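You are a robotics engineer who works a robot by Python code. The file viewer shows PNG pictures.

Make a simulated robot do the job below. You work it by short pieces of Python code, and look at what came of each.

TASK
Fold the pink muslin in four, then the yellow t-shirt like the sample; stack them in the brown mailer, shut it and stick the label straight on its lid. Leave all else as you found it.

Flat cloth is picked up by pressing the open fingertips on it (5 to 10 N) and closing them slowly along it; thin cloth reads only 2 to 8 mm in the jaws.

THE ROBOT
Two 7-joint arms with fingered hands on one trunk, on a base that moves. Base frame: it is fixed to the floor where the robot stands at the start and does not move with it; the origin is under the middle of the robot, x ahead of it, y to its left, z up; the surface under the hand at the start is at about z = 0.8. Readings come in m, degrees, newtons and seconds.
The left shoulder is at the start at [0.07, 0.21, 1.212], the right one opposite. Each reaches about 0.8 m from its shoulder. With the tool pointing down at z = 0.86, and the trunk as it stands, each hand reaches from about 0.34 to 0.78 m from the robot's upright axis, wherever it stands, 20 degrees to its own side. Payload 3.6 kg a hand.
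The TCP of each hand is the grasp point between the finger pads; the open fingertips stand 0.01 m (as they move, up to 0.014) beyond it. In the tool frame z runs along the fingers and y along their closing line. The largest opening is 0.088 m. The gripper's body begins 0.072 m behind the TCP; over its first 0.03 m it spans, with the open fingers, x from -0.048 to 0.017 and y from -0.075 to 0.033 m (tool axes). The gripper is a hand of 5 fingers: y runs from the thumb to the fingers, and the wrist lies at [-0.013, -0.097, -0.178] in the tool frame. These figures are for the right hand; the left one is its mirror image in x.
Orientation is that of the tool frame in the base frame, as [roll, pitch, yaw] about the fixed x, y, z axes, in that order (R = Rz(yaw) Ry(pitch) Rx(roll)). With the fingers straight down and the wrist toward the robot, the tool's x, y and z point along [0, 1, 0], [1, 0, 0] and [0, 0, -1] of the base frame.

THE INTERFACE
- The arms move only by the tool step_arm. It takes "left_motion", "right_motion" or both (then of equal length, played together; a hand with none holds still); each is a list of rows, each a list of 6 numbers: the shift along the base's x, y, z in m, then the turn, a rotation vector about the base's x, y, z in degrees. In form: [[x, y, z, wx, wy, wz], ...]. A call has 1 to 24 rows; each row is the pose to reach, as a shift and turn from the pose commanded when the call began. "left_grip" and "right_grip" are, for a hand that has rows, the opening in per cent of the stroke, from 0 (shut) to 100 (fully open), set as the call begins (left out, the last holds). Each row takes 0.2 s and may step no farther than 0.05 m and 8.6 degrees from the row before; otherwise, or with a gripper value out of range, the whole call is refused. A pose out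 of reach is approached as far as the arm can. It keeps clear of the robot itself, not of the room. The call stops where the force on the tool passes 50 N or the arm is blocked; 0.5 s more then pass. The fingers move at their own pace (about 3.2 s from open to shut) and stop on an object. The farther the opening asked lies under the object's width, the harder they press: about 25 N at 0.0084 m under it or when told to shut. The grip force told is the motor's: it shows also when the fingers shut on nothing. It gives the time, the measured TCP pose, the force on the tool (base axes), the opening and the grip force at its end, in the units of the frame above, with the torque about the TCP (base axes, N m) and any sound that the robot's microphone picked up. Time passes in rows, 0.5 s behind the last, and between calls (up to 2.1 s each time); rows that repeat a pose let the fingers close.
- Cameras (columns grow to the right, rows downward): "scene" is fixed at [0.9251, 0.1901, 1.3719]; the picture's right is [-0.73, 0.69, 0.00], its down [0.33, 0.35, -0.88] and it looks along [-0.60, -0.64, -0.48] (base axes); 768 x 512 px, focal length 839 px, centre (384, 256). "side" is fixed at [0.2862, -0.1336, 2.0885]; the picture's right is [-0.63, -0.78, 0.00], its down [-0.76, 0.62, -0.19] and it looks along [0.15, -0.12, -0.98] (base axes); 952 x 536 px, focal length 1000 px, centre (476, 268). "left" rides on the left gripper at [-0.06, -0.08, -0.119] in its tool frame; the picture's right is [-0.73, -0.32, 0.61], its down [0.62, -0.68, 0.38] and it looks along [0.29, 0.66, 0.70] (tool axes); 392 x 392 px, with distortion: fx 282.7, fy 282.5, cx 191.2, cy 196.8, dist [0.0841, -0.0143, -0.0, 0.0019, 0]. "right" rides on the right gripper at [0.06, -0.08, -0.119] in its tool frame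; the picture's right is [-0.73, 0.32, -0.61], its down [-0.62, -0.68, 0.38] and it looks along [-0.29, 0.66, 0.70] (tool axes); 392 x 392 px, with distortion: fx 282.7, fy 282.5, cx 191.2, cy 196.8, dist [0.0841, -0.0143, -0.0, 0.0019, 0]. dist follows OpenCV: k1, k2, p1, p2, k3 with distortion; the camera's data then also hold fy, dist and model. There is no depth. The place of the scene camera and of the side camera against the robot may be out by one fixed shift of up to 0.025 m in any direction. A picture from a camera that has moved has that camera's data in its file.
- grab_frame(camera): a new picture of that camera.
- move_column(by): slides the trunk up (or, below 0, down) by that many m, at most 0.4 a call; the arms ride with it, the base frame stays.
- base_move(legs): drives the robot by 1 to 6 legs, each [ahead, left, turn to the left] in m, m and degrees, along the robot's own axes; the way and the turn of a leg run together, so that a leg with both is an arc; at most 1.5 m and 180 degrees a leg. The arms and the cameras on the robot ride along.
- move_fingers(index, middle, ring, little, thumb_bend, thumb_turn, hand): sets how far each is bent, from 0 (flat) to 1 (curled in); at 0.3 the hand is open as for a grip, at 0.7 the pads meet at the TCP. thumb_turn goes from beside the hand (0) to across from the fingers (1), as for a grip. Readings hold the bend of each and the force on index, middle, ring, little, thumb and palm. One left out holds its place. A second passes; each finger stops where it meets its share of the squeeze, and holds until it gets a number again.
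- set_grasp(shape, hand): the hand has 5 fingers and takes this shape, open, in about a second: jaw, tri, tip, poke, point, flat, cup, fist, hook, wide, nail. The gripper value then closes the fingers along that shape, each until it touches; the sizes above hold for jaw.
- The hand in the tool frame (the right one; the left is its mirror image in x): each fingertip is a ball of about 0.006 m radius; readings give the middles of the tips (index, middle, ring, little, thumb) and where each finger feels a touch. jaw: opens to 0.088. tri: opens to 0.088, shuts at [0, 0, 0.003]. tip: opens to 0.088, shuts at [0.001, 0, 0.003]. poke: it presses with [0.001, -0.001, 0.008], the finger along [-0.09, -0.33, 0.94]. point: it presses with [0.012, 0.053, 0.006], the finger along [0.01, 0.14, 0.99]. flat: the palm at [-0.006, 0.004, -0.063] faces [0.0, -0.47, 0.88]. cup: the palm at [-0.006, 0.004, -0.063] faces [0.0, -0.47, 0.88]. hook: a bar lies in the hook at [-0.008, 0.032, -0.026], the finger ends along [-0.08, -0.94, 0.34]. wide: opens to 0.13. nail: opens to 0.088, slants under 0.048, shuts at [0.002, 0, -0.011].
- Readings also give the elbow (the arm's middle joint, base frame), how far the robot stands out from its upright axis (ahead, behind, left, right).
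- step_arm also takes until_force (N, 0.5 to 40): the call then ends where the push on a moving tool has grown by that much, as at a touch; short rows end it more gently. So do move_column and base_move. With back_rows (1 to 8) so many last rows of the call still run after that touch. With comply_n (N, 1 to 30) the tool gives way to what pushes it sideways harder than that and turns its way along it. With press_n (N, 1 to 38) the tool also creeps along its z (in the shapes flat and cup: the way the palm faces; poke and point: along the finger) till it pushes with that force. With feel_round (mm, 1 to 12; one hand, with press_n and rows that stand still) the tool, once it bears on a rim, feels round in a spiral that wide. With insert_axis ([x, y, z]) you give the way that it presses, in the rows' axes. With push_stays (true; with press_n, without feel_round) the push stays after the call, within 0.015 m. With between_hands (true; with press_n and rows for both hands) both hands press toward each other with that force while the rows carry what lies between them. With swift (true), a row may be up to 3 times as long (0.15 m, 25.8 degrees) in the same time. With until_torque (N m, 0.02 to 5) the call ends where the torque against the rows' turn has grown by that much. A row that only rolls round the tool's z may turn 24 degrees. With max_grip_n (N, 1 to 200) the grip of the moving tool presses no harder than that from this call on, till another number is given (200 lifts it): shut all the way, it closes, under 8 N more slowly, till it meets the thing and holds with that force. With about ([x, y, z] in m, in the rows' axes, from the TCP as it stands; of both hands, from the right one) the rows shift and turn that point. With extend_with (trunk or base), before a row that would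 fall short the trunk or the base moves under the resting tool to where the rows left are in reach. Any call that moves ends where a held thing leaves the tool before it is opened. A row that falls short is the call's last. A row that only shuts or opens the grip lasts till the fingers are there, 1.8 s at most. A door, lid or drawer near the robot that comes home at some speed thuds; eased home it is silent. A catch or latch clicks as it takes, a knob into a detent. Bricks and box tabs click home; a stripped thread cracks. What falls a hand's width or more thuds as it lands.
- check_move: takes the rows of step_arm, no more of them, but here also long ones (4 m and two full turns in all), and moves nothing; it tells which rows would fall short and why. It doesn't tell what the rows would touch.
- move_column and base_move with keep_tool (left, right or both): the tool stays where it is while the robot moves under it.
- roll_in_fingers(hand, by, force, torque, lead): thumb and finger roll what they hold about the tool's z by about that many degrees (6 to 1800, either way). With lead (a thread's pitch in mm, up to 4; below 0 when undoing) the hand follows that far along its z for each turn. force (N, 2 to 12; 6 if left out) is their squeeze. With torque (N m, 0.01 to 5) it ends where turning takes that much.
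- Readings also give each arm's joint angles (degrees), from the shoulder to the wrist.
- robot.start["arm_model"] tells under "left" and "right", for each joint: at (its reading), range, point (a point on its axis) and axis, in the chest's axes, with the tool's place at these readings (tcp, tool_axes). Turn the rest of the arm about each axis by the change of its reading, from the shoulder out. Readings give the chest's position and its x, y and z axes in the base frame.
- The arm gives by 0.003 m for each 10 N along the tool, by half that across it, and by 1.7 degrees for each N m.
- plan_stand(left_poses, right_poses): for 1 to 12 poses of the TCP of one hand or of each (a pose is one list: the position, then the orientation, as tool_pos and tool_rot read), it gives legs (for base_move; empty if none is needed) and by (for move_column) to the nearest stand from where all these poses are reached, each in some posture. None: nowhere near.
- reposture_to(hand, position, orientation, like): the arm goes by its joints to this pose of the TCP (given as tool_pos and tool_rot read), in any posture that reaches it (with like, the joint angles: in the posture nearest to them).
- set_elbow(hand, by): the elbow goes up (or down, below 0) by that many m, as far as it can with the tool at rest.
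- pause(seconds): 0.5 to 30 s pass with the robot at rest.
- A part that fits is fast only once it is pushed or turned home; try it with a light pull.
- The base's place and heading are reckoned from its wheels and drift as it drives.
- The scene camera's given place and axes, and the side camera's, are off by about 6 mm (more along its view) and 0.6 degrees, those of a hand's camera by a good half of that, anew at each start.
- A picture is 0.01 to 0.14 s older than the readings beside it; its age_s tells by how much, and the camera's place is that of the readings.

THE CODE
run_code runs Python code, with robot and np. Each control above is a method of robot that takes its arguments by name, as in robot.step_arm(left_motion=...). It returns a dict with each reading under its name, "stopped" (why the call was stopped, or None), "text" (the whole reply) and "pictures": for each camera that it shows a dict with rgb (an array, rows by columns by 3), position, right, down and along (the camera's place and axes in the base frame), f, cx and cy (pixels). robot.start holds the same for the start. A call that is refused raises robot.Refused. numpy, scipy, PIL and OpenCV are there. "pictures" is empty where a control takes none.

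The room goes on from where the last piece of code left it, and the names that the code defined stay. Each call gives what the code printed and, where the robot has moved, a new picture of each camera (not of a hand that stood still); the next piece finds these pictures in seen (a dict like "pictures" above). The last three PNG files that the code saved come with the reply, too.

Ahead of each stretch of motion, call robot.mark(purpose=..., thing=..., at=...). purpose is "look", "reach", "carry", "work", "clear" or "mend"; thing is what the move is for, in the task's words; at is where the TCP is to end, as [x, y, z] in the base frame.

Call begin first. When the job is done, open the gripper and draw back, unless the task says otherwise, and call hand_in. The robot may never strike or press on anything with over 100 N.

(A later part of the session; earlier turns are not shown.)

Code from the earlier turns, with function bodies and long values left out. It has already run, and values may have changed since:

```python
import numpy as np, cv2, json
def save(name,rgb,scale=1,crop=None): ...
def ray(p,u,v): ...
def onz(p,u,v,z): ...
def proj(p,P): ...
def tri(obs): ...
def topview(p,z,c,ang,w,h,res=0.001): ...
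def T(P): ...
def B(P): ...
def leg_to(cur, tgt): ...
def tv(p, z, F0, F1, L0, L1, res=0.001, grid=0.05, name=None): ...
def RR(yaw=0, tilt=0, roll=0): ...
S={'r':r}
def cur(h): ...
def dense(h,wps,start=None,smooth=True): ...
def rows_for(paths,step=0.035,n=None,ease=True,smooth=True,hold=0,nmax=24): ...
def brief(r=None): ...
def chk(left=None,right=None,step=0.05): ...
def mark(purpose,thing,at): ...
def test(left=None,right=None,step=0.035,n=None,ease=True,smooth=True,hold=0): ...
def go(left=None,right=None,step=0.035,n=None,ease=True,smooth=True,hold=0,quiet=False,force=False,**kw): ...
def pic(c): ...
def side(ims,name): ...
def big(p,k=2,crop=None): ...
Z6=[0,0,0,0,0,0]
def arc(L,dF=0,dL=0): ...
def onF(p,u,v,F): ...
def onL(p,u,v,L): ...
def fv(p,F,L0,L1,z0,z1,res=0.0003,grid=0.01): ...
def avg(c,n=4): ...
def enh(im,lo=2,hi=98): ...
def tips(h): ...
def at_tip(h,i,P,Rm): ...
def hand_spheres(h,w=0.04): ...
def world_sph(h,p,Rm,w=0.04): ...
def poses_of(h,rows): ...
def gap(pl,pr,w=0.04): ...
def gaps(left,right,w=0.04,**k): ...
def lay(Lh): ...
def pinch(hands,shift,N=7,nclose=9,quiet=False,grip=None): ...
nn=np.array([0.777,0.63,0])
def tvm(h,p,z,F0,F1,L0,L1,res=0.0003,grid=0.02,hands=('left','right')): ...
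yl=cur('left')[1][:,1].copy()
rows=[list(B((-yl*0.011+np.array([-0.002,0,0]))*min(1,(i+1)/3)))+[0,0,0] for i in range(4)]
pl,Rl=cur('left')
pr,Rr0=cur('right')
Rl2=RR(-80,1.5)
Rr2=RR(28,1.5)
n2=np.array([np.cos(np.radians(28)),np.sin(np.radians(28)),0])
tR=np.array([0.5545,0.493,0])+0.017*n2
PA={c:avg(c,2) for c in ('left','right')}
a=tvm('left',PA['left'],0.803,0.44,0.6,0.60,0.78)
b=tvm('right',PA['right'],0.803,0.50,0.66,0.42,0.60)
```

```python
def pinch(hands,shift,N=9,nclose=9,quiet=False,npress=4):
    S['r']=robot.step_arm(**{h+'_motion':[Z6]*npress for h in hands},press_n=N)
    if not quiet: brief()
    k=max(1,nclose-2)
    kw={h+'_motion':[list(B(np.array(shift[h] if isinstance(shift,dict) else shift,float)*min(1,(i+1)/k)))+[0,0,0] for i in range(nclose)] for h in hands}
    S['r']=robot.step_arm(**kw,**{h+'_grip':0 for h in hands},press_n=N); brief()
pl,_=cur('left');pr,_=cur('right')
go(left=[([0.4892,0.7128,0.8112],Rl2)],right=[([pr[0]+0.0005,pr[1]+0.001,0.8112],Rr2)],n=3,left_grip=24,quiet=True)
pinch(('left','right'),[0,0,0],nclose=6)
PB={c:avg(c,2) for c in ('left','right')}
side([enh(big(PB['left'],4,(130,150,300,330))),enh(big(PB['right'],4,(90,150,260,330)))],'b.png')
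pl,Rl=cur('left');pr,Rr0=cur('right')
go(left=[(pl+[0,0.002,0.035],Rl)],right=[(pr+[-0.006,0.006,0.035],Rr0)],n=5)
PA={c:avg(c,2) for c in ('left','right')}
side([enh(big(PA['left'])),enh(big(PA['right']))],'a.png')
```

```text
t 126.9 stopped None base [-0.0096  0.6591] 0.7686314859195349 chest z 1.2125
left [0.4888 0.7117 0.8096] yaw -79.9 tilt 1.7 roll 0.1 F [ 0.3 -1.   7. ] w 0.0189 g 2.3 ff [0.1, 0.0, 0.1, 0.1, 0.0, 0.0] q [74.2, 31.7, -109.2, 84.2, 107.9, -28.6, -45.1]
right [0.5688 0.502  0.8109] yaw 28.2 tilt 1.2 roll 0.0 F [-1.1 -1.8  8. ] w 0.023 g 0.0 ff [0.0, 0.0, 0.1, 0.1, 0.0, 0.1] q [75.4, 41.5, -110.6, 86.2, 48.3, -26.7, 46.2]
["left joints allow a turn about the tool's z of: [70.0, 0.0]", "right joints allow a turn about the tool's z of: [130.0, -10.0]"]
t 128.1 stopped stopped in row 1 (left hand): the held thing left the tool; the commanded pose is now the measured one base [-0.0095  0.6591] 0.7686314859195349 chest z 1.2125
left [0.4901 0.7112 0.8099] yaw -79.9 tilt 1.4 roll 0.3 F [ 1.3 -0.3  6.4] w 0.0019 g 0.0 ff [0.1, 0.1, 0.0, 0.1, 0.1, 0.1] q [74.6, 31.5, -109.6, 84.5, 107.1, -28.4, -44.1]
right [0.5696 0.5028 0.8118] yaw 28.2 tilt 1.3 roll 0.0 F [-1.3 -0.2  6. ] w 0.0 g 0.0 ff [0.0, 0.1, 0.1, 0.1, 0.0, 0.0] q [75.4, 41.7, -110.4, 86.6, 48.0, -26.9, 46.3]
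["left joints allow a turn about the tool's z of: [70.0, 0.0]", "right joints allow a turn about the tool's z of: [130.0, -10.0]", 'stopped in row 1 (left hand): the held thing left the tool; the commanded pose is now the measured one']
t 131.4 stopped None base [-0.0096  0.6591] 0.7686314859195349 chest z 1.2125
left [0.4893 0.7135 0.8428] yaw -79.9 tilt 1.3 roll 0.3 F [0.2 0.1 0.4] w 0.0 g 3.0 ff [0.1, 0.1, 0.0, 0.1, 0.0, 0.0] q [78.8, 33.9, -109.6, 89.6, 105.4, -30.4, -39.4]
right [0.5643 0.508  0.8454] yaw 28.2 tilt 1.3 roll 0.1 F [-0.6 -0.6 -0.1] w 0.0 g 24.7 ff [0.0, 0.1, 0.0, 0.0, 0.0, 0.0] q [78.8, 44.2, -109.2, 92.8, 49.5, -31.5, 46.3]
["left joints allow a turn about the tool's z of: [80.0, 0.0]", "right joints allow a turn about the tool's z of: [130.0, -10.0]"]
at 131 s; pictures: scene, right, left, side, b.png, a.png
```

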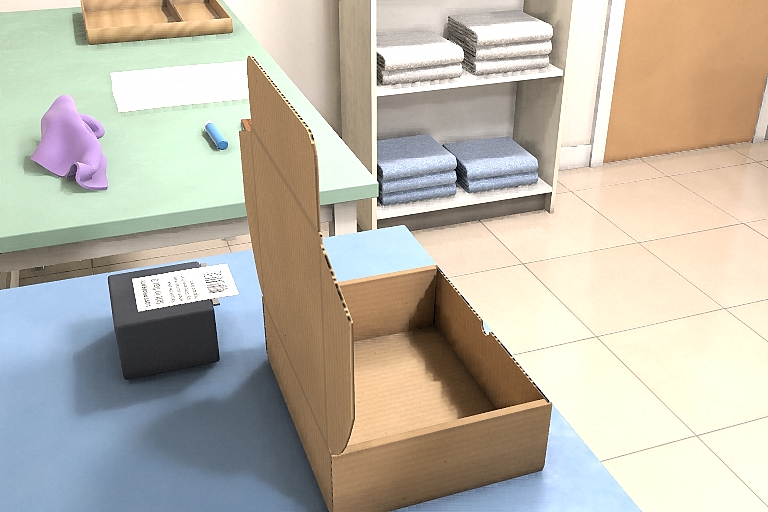

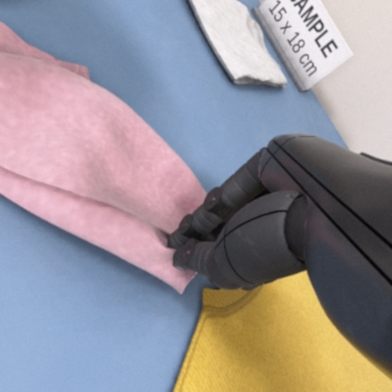

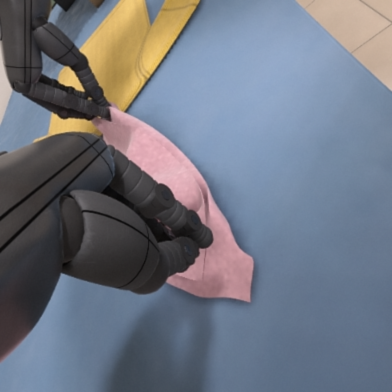

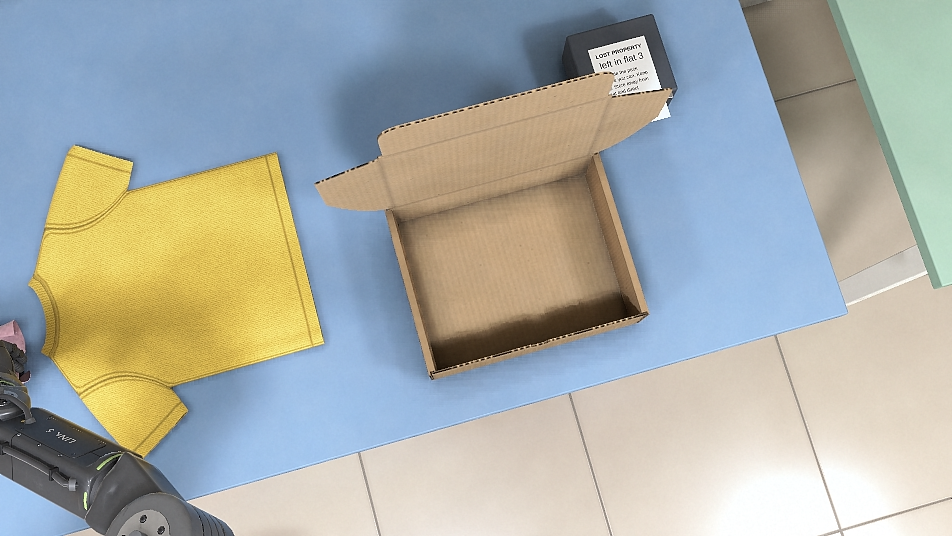

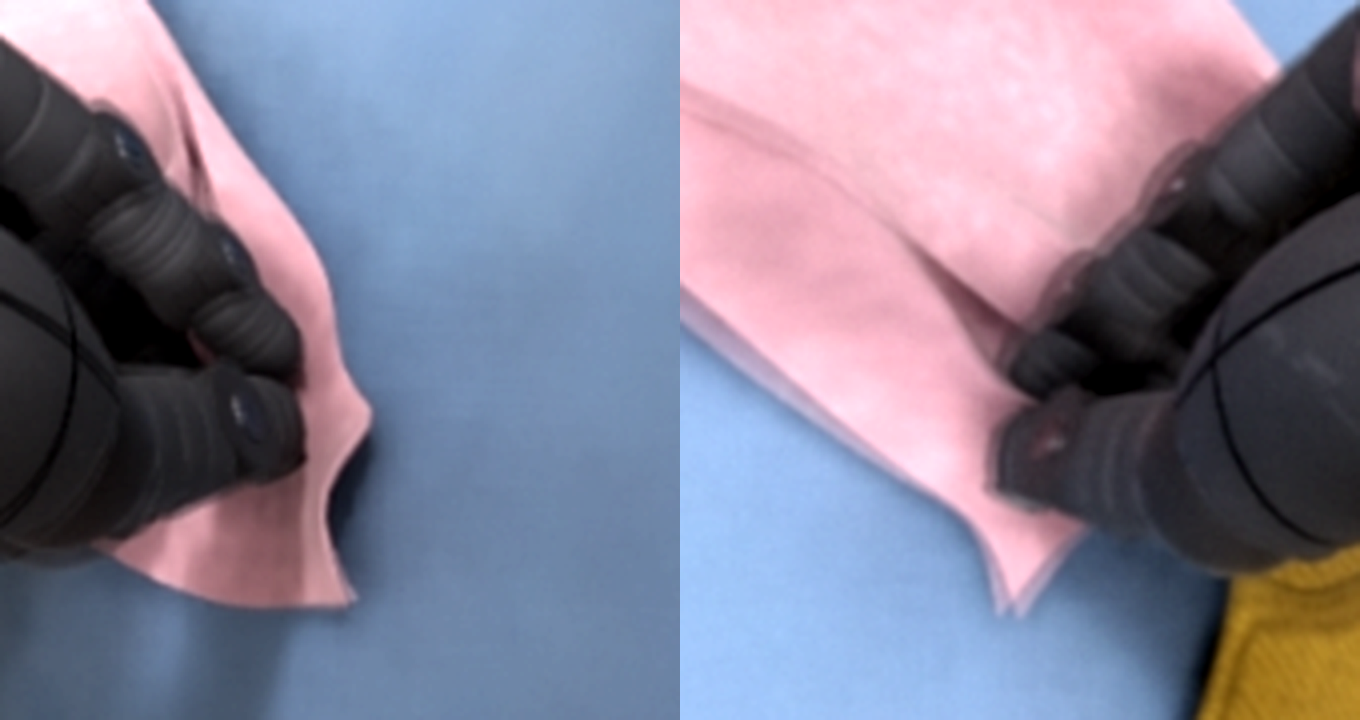

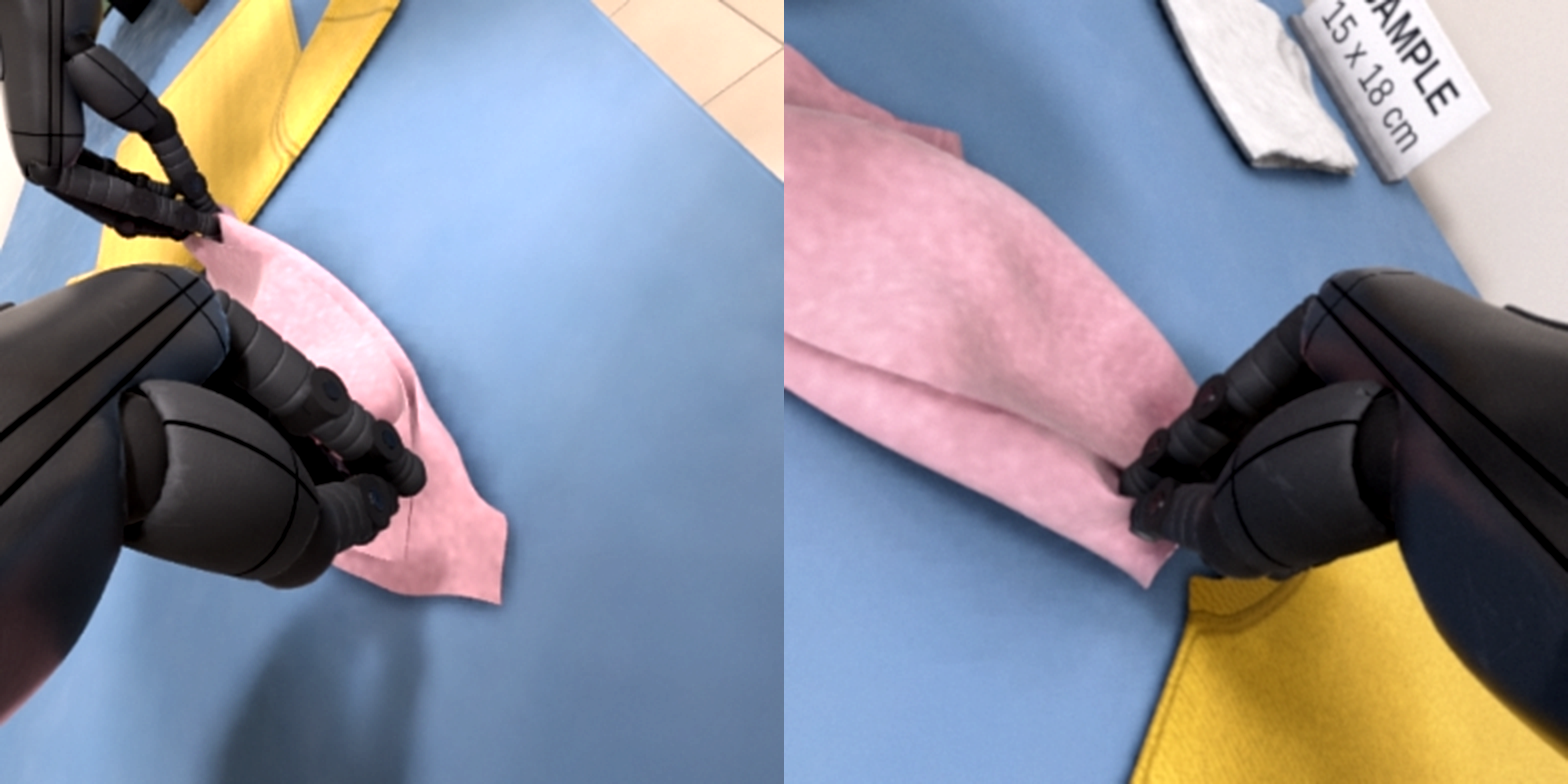

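```python
a=tvm('left',PA['left'],0.803,0.42,0.58,0.62,0.80)
side([a],'b.png')
for h in ('left','right'):
    print(np.mean([robot.grab_frame(camera=h).get(h+'_fingertips',S['r'][h+'_fingertips']) for i in range(3)],0))
```

```text
[[-0.0078  0.0037  0.0037]
 [ 0.0103 -0.001   0.0024]
 [ 0.0228  0.0032  0.0006]
 [ 0.036   0.0042 -0.0102]
 [-0.0004  0.0011 -0.0011]]
[[ 0.0058  0.0004  0.0031]
 [-0.0097  0.0008  0.0038]
 [-0.0224 -0.0008  0.0002]
 [-0.0356 -0.0001 -0.0098]
 [-0.0012 -0.0044  0.0016]]
at 131 s; pictures: b.png
```

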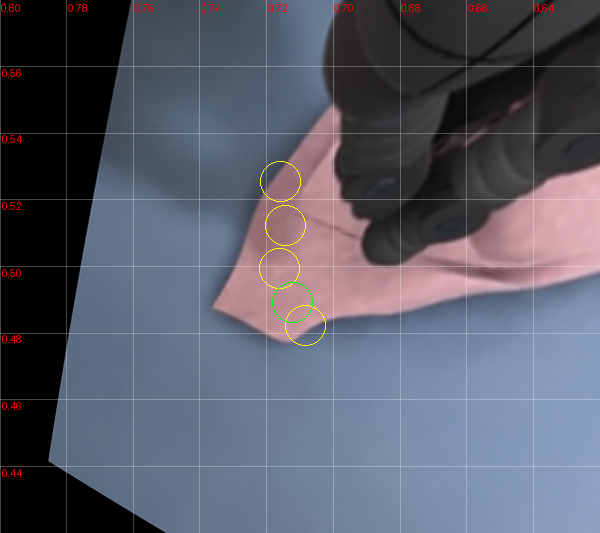

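```python
Rl2=RR(-35,3); y2=np.array([np.cos(np.radians(-35)),np.sin(np.radians(-35)),0])
tl=np.array([0.488,0.723,0])+0.021*y2
pr,Rr0=cur('right')
go(left=[(tl+[0,0,0.835],Rl2),(tl+[0,0,0.812],Rl2)],right=[(pr+[-0.015,0.02,0],RR(24,1)),(pr+[-0.025,0.035,0],RR(20,1))],n=9,left_grip=34)
S['r']=robot.step_arm(left_motion=[Z6]*3,press_n=7)
rows=[list(B((-y2*0.019)*min(1,(i+1)/6)))+[0,0,0] for i in range(7)]
S['r']=robot.step_arm(left_motion=rows,press_n=6,left_grip=77);brief()
PA={c:avg(c,2) for c in ('left','right')}
side([tvm('left',PA['left'],0.803,0.42,0.58,0.62,0.80),enh(big(PA['left'],1.5))],'b.png')
```

```text
t 133.8 stopped None base [-0.0096  0.6591] 0.7686314859195349 chest z 1.2131
left [0.5054 0.7112 0.8121] yaw -34.9 tilt 3.1 roll -0.1 F [-0.3 -0.3  0.7] w 0.0288 g 0.1 ff [0.0, 0.0, 0.0, 0.1, 0.1, 0.0] q [66.3, 34.3, -101.2, 97.8, 31.1, -39.8, 55.5]
right [0.5391 0.5434 0.8455] yaw 20.1 tilt 0.8 roll 0.0 F [-0.7 -0.9 -0.2] w 0.0 g 25.4 ff [0.0, 0.1, 0.0, 0.0, 0.0, 0.0] q [73.7, 42.0, -103.5, 100.0, 36.2, -45.4, 64.2]
["left joints allow a turn about the tool's z of: [20.0, -50.0]", "right joints allow a turn about the tool's z of: [120.0, -20.0]"]
t 136.8 stopped None base [-0.0096  0.6591] 0.7686314859195349 chest z 1.2131
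left [0.4893 0.721  0.8117] yaw -34.9 tilt 2.8 roll -0.1 F [-0.4 -0.6  7.5] w 0.0547 g 1.5 ff [0.0, 0.0, 0.0, 0.0, 0.0, 0.0] q [65.2, 37.1, -101.0, 101.6, 29.3, -40.9, 56.3]
right [0.5387 0.5429 0.8457] yaw 20.1 tilt 0.8 roll 0.0 F [-0.7 -0.4  0.5] w 0.0 g 25.2 ff [0.1, 0.1, 0.0, 0.0, 0.0, 0.1] q [73.7, 41.9, -103.5, 99.9, 36.4, -45.3, 64.1]
["left joints allow a turn about the tool's z of: [30.0, -50.0]"]
at 137 s; pictures: scene, right, left, side, b.png
```

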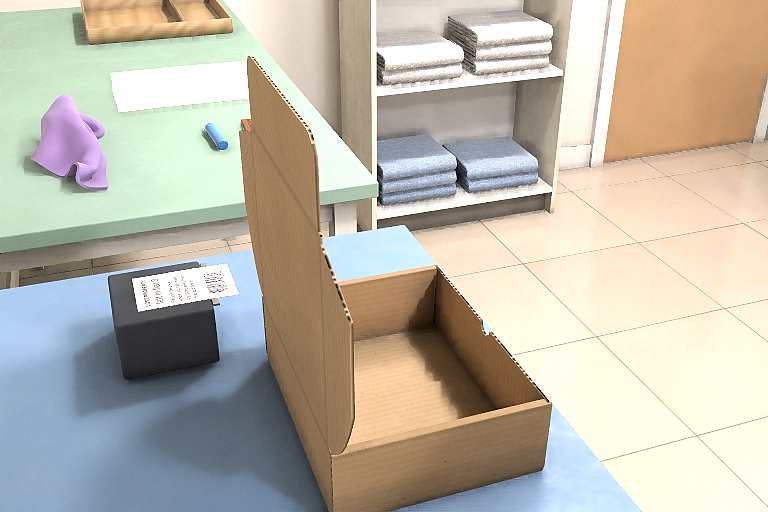

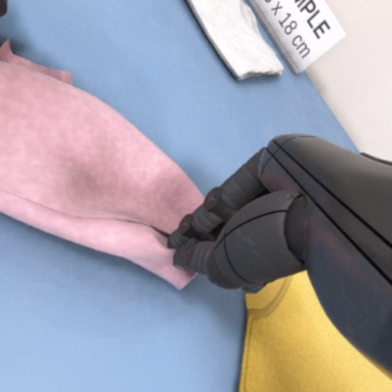

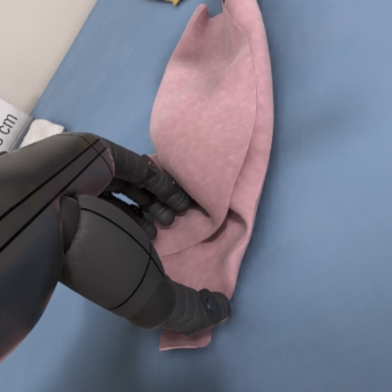

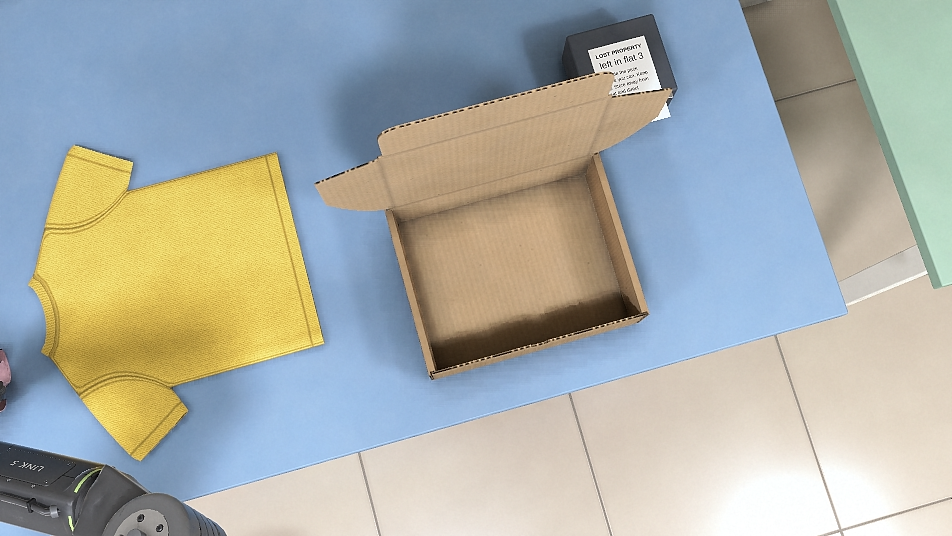

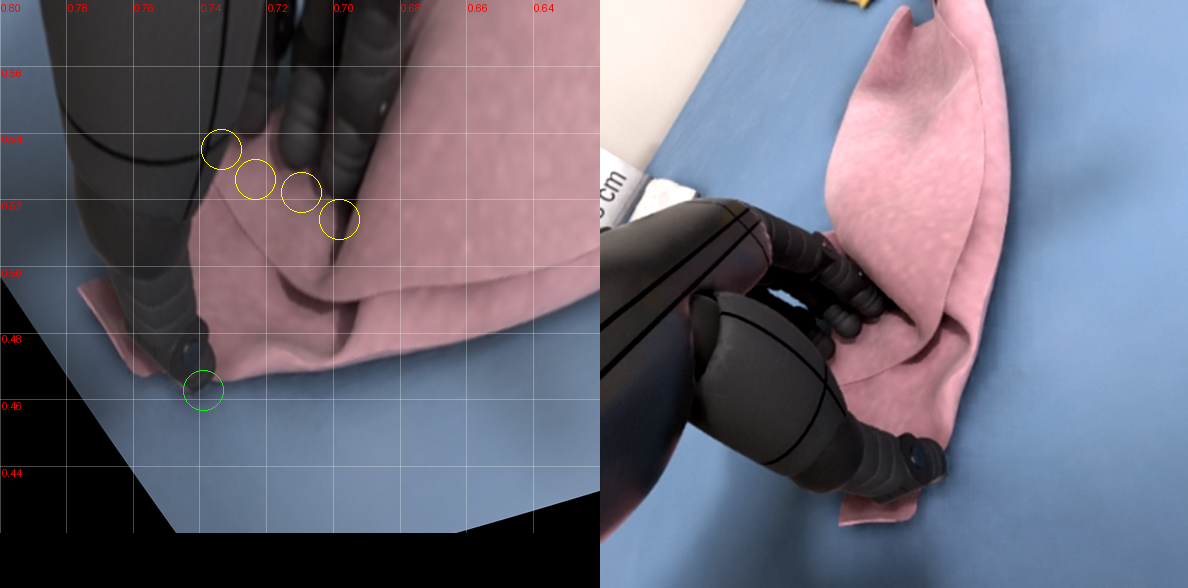

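```python
pl,Rl=cur('left')
Rl2=RR(-84,4)
go(left=[(pl+[0,0,0.016],Rl),([0.487,0.738,0.832],RR(-62,4)),([0.488,0.746,0.822],Rl2)],n=10,left_grip=31)
PA={c:avg(c,2) for c in ('left',)}
side([tvm('left',PA['left'],0.803,0.42,0.58,0.62,0.80),enh(big(PA['left'],1.5))],'b.png')
```

```text
t 137.9 stopped stopped in row 3 (left hand): the held thing left the tool; the commanded pose is now the measured one base [-0.0095  0.6591] 0.7686314859195349 chest z 1.213
left [0.4892 0.7257 0.8279] yaw -44.5 tilt 3.3 roll 0.0 F [ 0.7 -0.9  1.2] w 0.0227 g 0.1 ff [0.0, 0.0, 0.0, 0.0, 0.0, 0.0] q [71.0, 39.2, -105.2, 102.1, 39.1, -33.1, 43.9]
right [0.539  0.5431 0.8455] yaw 20.1 tilt 0.8 roll 0.0 F [-0.4  0.2  0.1] w 0.0 g 25.0 ff [0.0, 0.0, 0.0, 0.0, 0.0, 0.0] q [73.7, 42.0, -103.5, 100.1, 36.3, -45.3, 64.1]
["left joints allow a turn about the tool's z of: [10.0, -160.0]", 'stopped in row 3 (left hand): the held thing left the tool; the commanded pose is now the measured one']
at 138 s; pictures: scene, left, side, b.png
```

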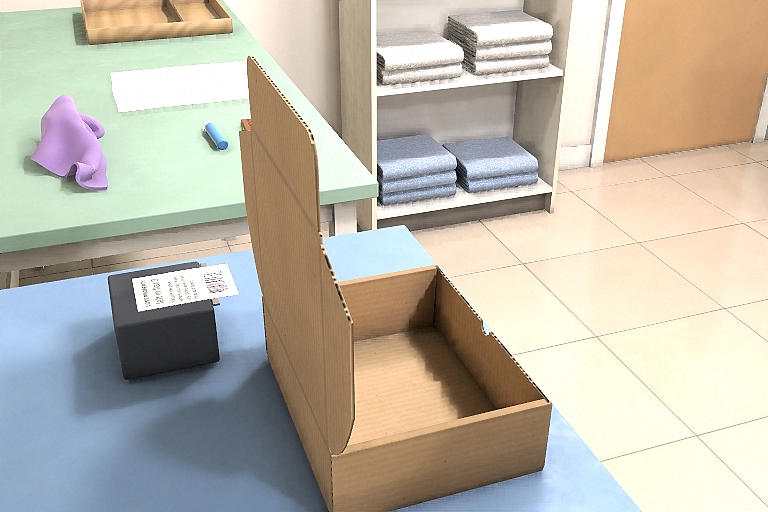

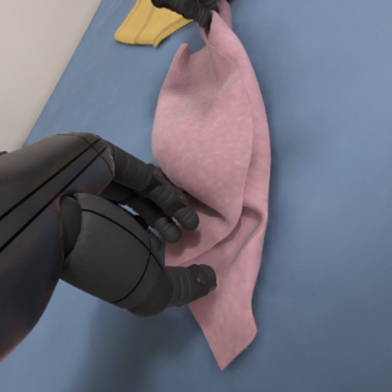

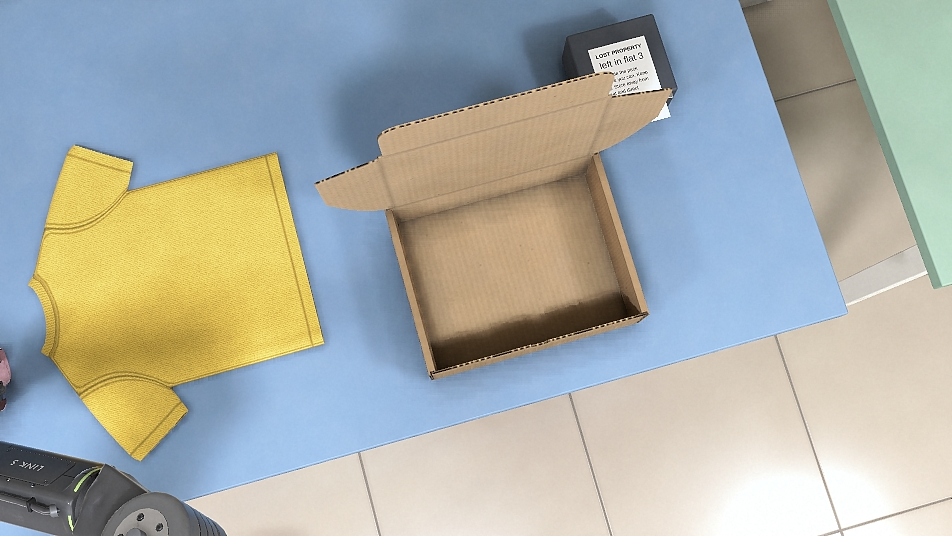

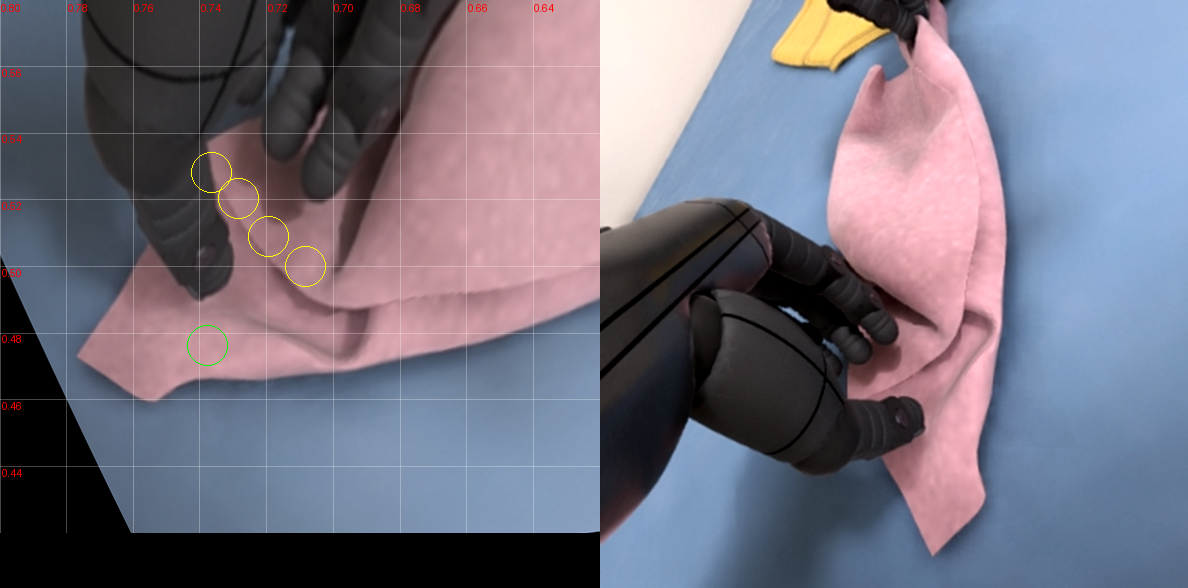

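```python
Rl2=RR(-48,4); y2=np.array([np.cos(np.radians(-48)),np.sin(np.radians(-48)),0])
tl=np.array([0.472,0.760,0])+0.020*y2
go(left=[(tl+[0,0,0.826],Rl2),(tl+[0,0,0.812],Rl2)],n=6,left_grip=31)
print(tips('left'))
pinch(('left',),[0,0,0],nclose=7)
PB={c:avg(c,2) for c in ('left',)}
pl,Rl=cur('left')
go(left=[(pl+[0,0.002,0.035],Rl)],n=5)
PA={c:avg(c,2) for c in ('left',)}
side([enh(big(PB['left'])),enh(big(PA['left']))],'a.png')
```

```text
t 139.5 stopped None base [-0.0096  0.6591] 0.7686314859195349 chest z 1.2131
left [0.4854 0.745  0.8125] yaw -48.1 tilt 3.9 roll 0.0 F [ 1.2 -0.2  1.2] w 0.0256 g 0.1 ff [0.0, 0.1, 0.1, 0.0, 0.0, 0.0] q [71.1, 41.4, -108.1, 100.4, 41.8, -26.5, 37.6]
right [0.5388 0.5432 0.8456] yaw 20.1 tilt 0.8 roll 0.0 F [-0.6  0.1 -0.3] w 0.0 g 24.8 ff [0.0, 0.1, 0.1, 0.1, 0.0, 0.0] q [73.7, 42.0, -103.5, 100.1, 36.3, -45.4, 64.1]
["left joints allow a turn about the tool's z of: [10.0, -60.0]"]
[[0.495  0.7269 0.8112]
 [0.505  0.7359 0.8106]
 [0.5168 0.746  0.8145]
 [0.525  0.7534 0.8238]
 [0.4725 0.7599 0.8084]]
t 140.5 stopped None base [-0.0096  0.6591] 0.7686314859195349 chest z 1.2132
left [0.4853 0.7452 0.8112] yaw -48.1 tilt 3.7 roll 0.0 F [-0.3  0.4  9.6] w 0.0275 g 0.1 ff [0.1, 0.0, 0.1, 0.1, 2.1, 0.0] q [71.0, 41.2, -108.2, 99.9, 42.1, -26.3, 37.4]
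right [0.5383 0.5432 0.8458] yaw 20.1 tilt 0.8 roll 0.0 F [-0.4  0.  -0.1] w 0.0 g 24.6 ff [0.1, 0.1, 0.0, 0.0, 0.0, 0.0] q [73.7, 41.9, -103.5, 99.9, 36.4, -45.3, 64.1]
["left joints allow a turn about the tool's z of: [10.0, -60.0]"]
t 146.6 stopped None base [-0.0095  0.6591] 0.7686314859195349 chest z 1.2131
left [0.4861 0.7435 0.8087] yaw -48.1 tilt 4.1 roll 0.0 F [ 2.1 -1.3 11. ] w 0.0 g 25.0 ff [0.1, 0.0, 0.0, 0.0, 0.1, 0.1] q [70.3, 41.0, -107.7, 99.5, 41.3, -25.9, 37.6]
right [0.5385 0.5429 0.8458] yaw 20.1 tilt 0.8 roll 0.0 F [-0.6  0.2  0. ] w 0.0 g 24.8 ff [0.0, 0.1, 0.1, 0.1, 0.0, 0.0] q [73.7, 42.0, -103.5, 99.9, 36.4, -45.3, 64.1]
["left joints allow a turn about the tool's z of: [10.0, -60.0]"]
t 148.1 stopped None base [-0.0096  0.6591] 0.7686314859195349 chest z 1.2131
left [0.4854 0.7468 0.8395] yaw -48.1 tilt 3.8 roll 0.0 F [ 0.3 -1.5  0.7] w 0.0 g 3.0 ff [0.0, 0.0, 0.0, 0.0, 0.0, 0.0] q [74.4, 43.3, -107.9, 104.2, 45.2, -28.8, 36.3]
right [0.5388 0.5432 0.8457] yaw 20.1 tilt 0.8 roll 0.0 F [-0.9  0.   0. ] w 0.0 g 24.5 ff [0.1, 0.0, 0.0, 0.1, 0.0, 0.0] q [73.7, 42.0, -103.5, 100.1, 36.3, -45.3, 64.1]
["left joints allow a turn about the tool's z of: [10.0, -60.0]"]
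at 148 s; pictures: scene, left, side, a.png
```

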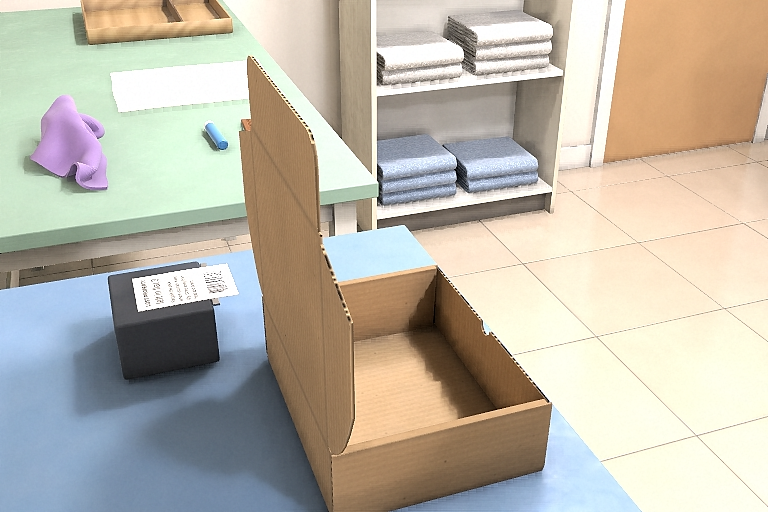

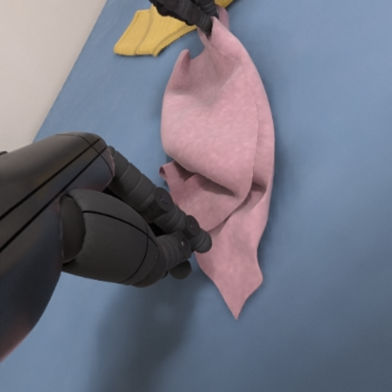

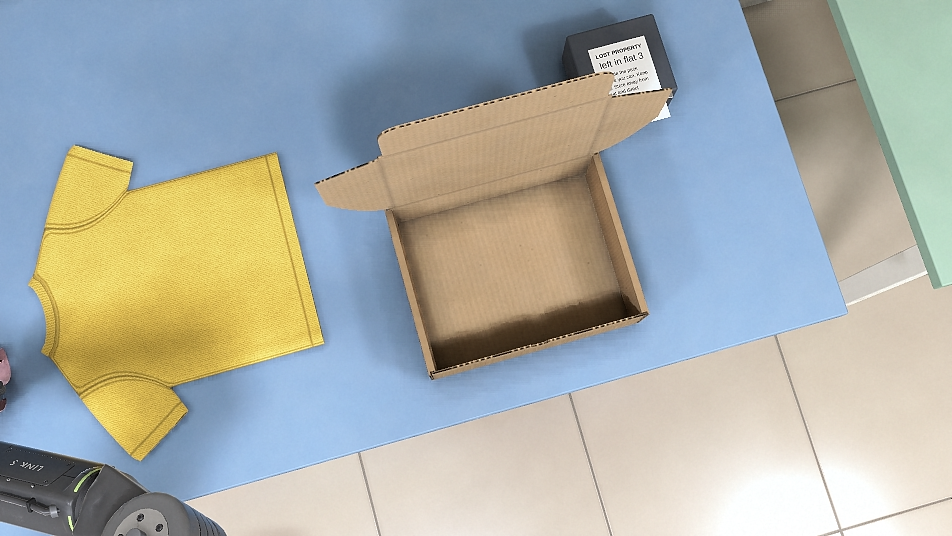

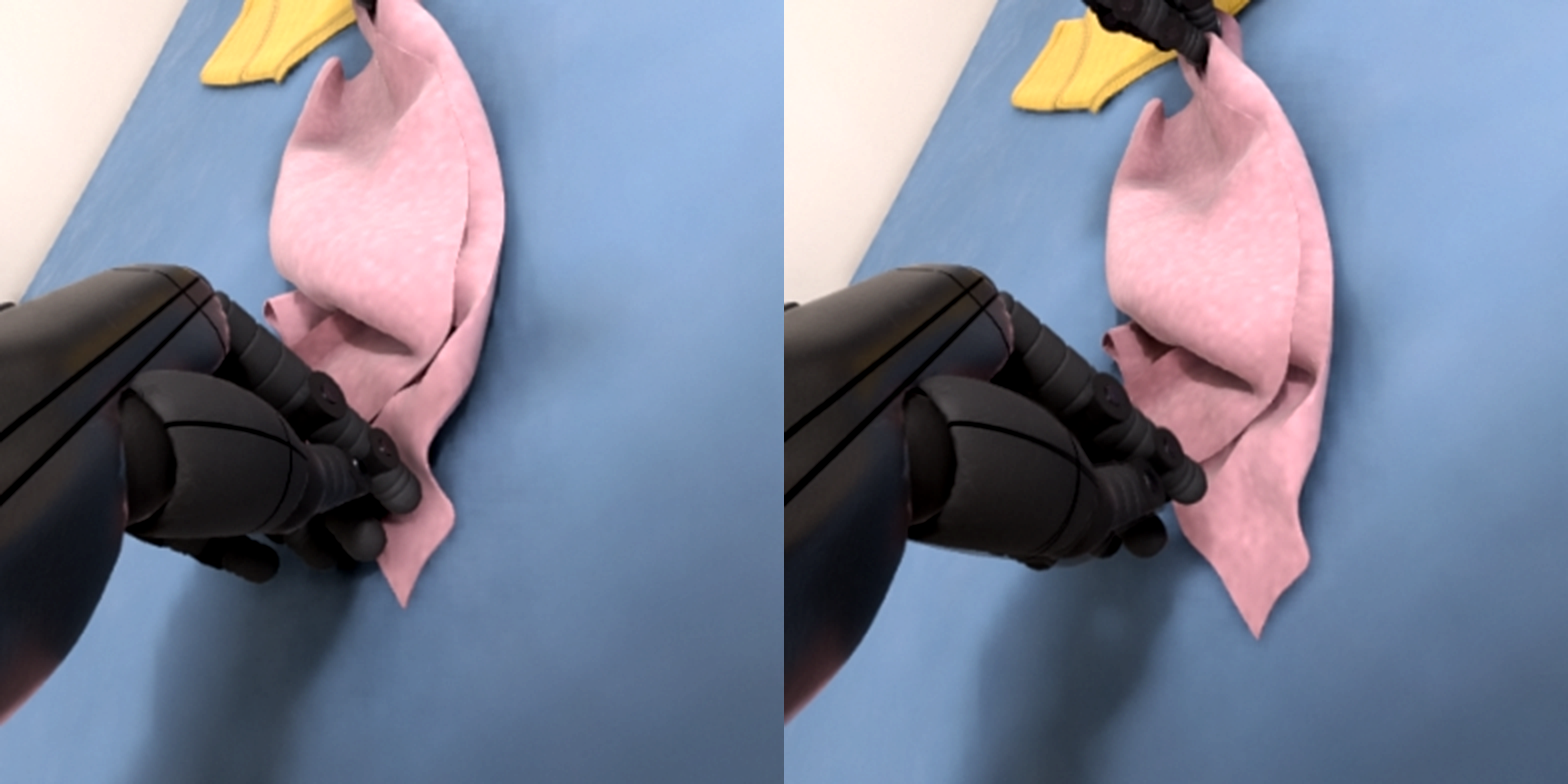

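```python
r=S['r']
for h in ('left','right'): print(h,r[h+'_bend'],r[h+'_shape'],r[h+'_fingertips'])
print(r['text'])
```

```text
left [0.71, 0.75, 0.71, 0.71, 0.7, 1.0] jaw [[-0.0066, 0.0004, 0.0031], [0.0091, -0.0054, -0.001], [0.0234, 0.0042, 0.0002], [0.0366, 0.004, -0.0114], [0.0013, 0.0066, -0.0012]]
right [0.71, 0.71, 0.72, 0.72, 0.73, 1.0] jaw [[0.0058, 0.0004, 0.0031], [-0.0097, 0.0008, 0.0038], [-0.0224, -0.0008, 0.0002], [-0.0356, -0.0001, -0.0098], [-0.0012, -0.0044, 0.0016]]
time: 148.1
left_tool_pos: [0.7418, 0.493, 0.8395]
left_tool_rot: [176.2, 0.0, 18.5]
left_ft_force: [-0.3, -1.5, 0.7]
left_wrist_torque: [0.22, -0.02, 0.03]
left_gripper_width: 0.0
left_grasp_force: 3.0
left_shape: jaw
left_bend: [0.71, 0.75, 0.71, 0.71, 0.7, 1.0]
left_finger forces: [0.0, 0.0, 0.0, 0.0, 0.0, 0.0]
left_fingertips: [[-0.0066, 0.0004, 0.0031], [0.0091, -0.0054, -0.001], [0.0234, 0.0042, 0.0002], [0.0366, 0.004, -0.0114], [0.0013, 0.0066, -0.0012]]
left_joint angles: [74.4, 43.3, -107.9, 104.2, 45.2, -28.8, 36.3]
left_elbow: [0.687, 0.863, 1.14]
right_tool_pos: [0.7101, 0.2849, 0.8457]
right_tool_rot: [179.2, 0.0, 86.7]
right_ft_force: [-0.8, 0.4, 0.0]
right_wrist_torque: [-0.05, -0.1, -0.01]
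right_gripper_width: 0.0
right_grasp_force: 24.5
right_shape: jaw
right_bend: [0.71, 0.71, 0.72, 0.72, 0.73, 1.0]
right_finger forces: [0.1, 0.0, 0.0, 0.1, 0.0, 0.0]
right_fingertips: [[0.0058, 0.0004, 0.0031], [-0.0097, 0.0008, 0.0038], [-0.0224, -0.0008, 0.0002], [-0.0356, -0.0001, -0.0098], [-0.0012, -0.0044, 0.0016]]
right_joint angles: [73.7, 42.0, -103.5, 100.1, 36.3, -45.3, 64.1]
right_elbow: [0.3841, 0.128, 1.138]
left joints allow a turn about the tool's z of: [10.0, -60.0]
trunk travel left (down, up): [-0.749, 0.191]
robot x, y, heading: [0.2526, 0.6088, -22.6]
stands out: [0.58, 0.27, 0.47, 0.47]
chest position: [0.2584, 0.6082, 1.2131]
chest axes: [[0.9225, -0.3859, -0.003], [0.3859, 0.9225, 0.0001], [0.0028, -0.0012, 1.0]]
at 148 s; pictures: none, as the robot has not moved
```

```python
side([tvm('left',PA['left'],0.803,0.42,0.58,0.62,0.80)],'b.png')
```

```text
at 148 s; pictures: b.png
```

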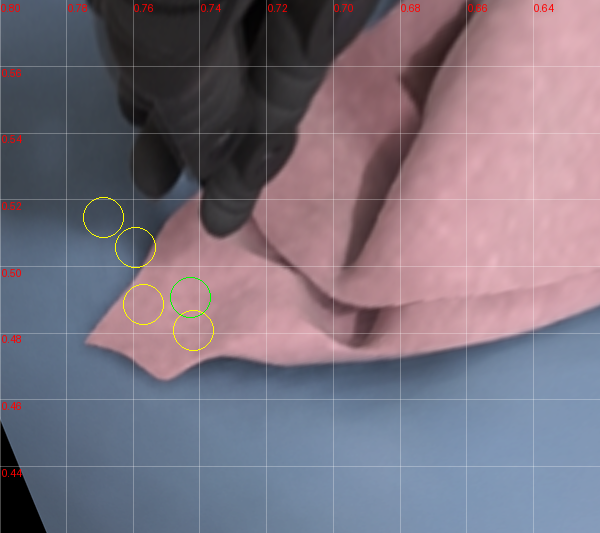

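```python
def wrench(h):
    r=S['r']; return T(r[h+'_ft_force']),T(r[h+'_wrist_torque'])
def cop(h,w0):
    f,t=wrench(h); f=f-w0[0]; t=t-w0[1]; Rm=cur(h)[1]; f=Rm.T@f; t=Rm.T@t
    # contact at r=(x,y,0.009): t=r x f
    y=(t[0]+0.009*f[1])/f[2]; x=(0.009*f[0]-t[1])/f[2]
    return np.round([x,y,-f[2]],4)
Rl2=RR(-76,2); y2=np.array([np.cos(np.radians(-76)),np.sin(np.radians(-76)),0])
tl=np.array([0.4795,0.7615,0])+0.022*y2
go(left=[(tl+[0,0,0.828],Rl2),(tl+[0,0,0.8135],Rl2)],n=8,left_grip=36)
w0={'left':wrench('left')}
S['r']=robot.step_arm(left_motion=[Z6]*5,press_n=9);brief()
print(cop('left',w0['left']),S['r']['left_fingertips'])
PA={c:avg(c,2) for c in ('left',)}
side([tvm('left',PA['left'],0.803,0.42,0.58,0.62,0.80),enh(big(PA['left'],1.5))],'b.png')
```

```text
t 150.8 stopped None base [-0.0096  0.6591] 0.7686314859195349 chest z 1.2135
left [0.4848 0.7398 0.813 ] yaw -75.7 tilt 2.4 roll -0.1 F [ 0.8 -0.6  1.2] w 0.0307 g 0.0 ff [0.1, 0.1, 0.0, 0.0, 0.0, 0.0] q [76.7, 36.6, -113.2, 89.0, 107.8, -24.0, -41.9]
right [0.5388 0.5431 0.8456] yaw 20.1 tilt 0.8 roll 0.0 F [-0.6 -0.3  0.1] w 0.0 g 24.7 ff [0.0, 0.0, 0.0, 0.0, 0.0, 0.0] q [73.7, 42.0, -103.5, 100.0, 36.2, -45.3, 64.2]
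["left joints allow a turn about the tool's z of: [90.0, 0.0]"]
t 152.0 stopped None base [-0.0096  0.6591] 0.7686314859195349 chest z 1.2136
left [0.4857 0.74   0.8105] yaw -75.6 tilt 2.2 roll 0.0 F [-0.2  0.8  7.5] w 0.0336 g 0.1 ff [0.1, 0.0, 0.1, 0.0, 0.0, 0.0] q [76.4, 36.2, -113.0, 88.3, 107.7, -24.2, -42.0]
right [0.5386 0.5432 0.8455] yaw 20.1 tilt 0.8 roll 0.0 F [-0.7  0.   0.1] w 0.0 g 25.0 ff [0.0, 0.0, 0.1, 0.0, 0.0, 0.1] q [73.7, 41.9, -103.5, 99.9, 36.3, -45.2, 64.1]
["left joints allow a turn about the tool's z of: [90.0, 0.0]"]
[ 0.0094 -0.0169  6.3574] [[-0.0052, 0.0223, 0.0026], [0.0091, 0.0221, 0.0038], [0.023, 0.0219, 0.0], [0.0364, 0.0243, -0.0106], [-0.0003, -0.0234, 0.0022]]
at 152 s; pictures: scene, left, side, b.png
```

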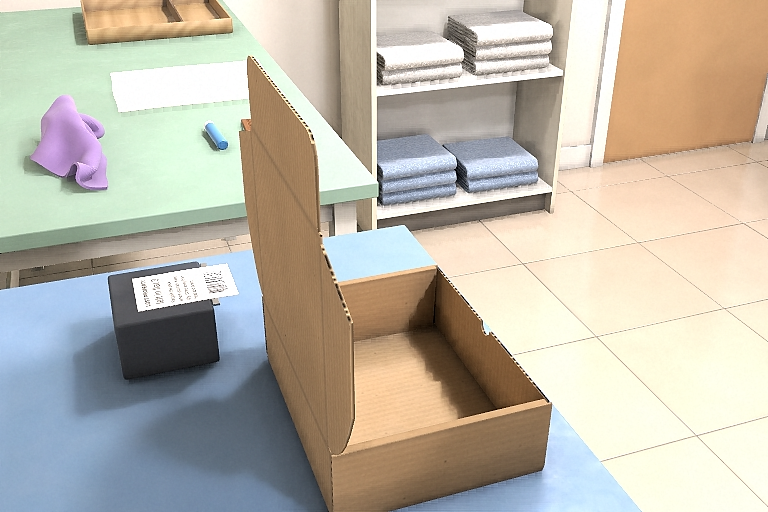

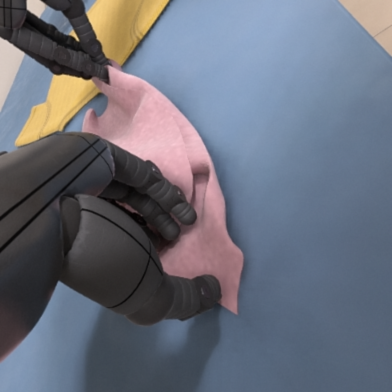

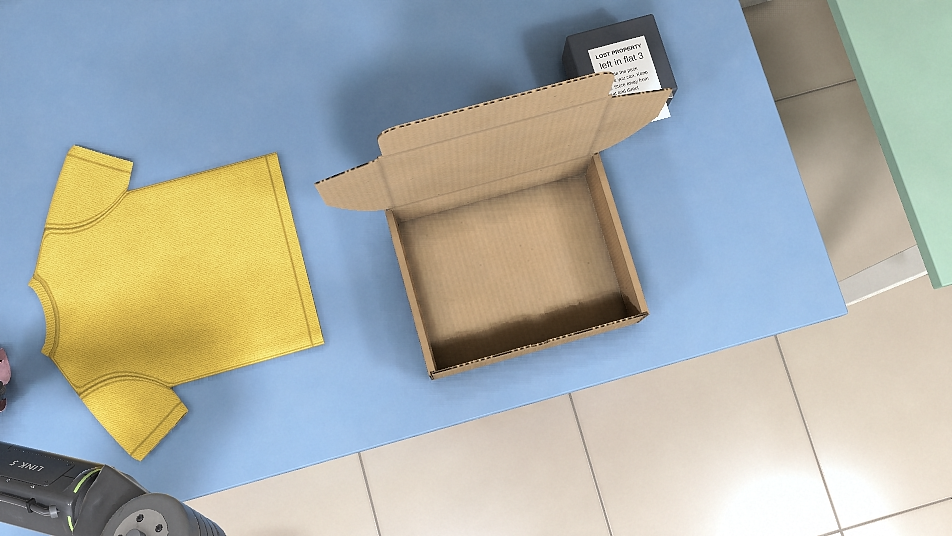

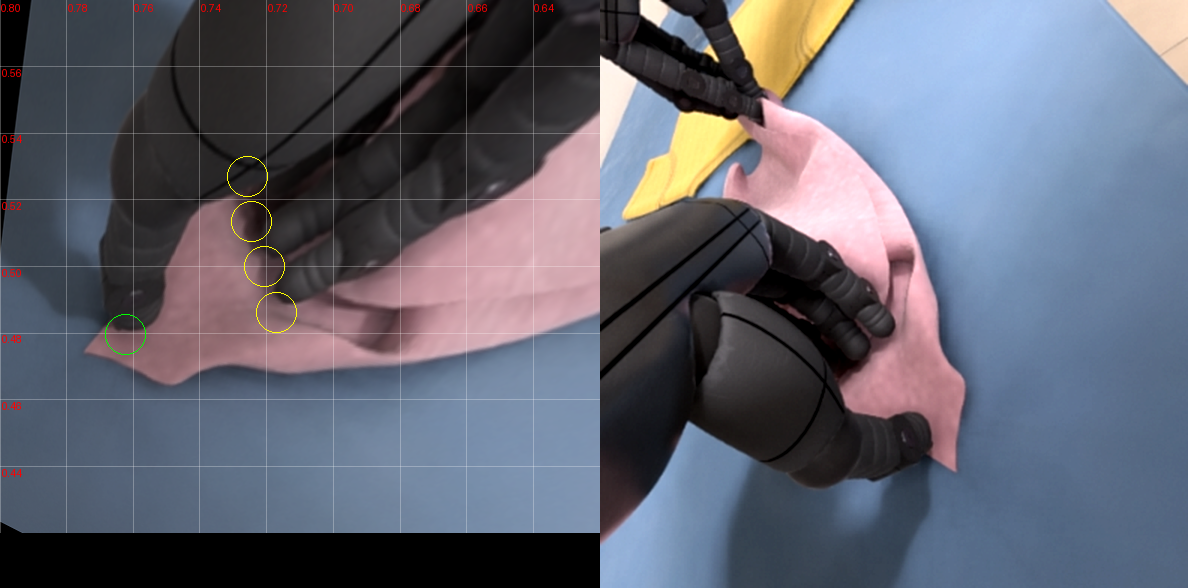

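```python
def retilt(h,deg,N=9,n=4):
    ax=cur(h)[1][:,0]   # tool x; tilt>0 is a turn about -x
    rv=list(B(-ax*deg))
    S['r']=robot.step_arm(**{h+'_motion':[[0,0,0]+rv]*n},press_n=N)
retilt('left',-1.5);brief()
c=cop('left',w0['left']);print(c)
```

```text
t 153.2 stopped None base [-0.0096  0.659 ] 0.7686314859195349 chest z 1.2136
left [0.4854 0.7388 0.8097] yaw -76.1 tilt 1.0 roll 0.2 F [ 0.1 -1.4  9.5] w 0.0256 g 1.1 ff [0.0, 0.1, 0.0, 0.0, 0.0, 0.0] q [77.1, 35.4, -113.9, 88.1, 106.6, -24.7, -40.6]
right [0.5385 0.5427 0.8458] yaw 20.1 tilt 0.8 roll 0.0 F [-0.6 -0.1 -0.3] w 0.0 g 25.3 ff [0.1, 0.1, 0.1, 0.0, 0.1, 0.0] q [73.7, 42.0, -103.5, 99.9, 36.3, -45.3, 64.1]
["left joints allow a turn about the tool's z of: [80.0, 0.0]"]
[0.0232 0.0065 8.2921]
at 153 s; pictures: scene, left, side
```

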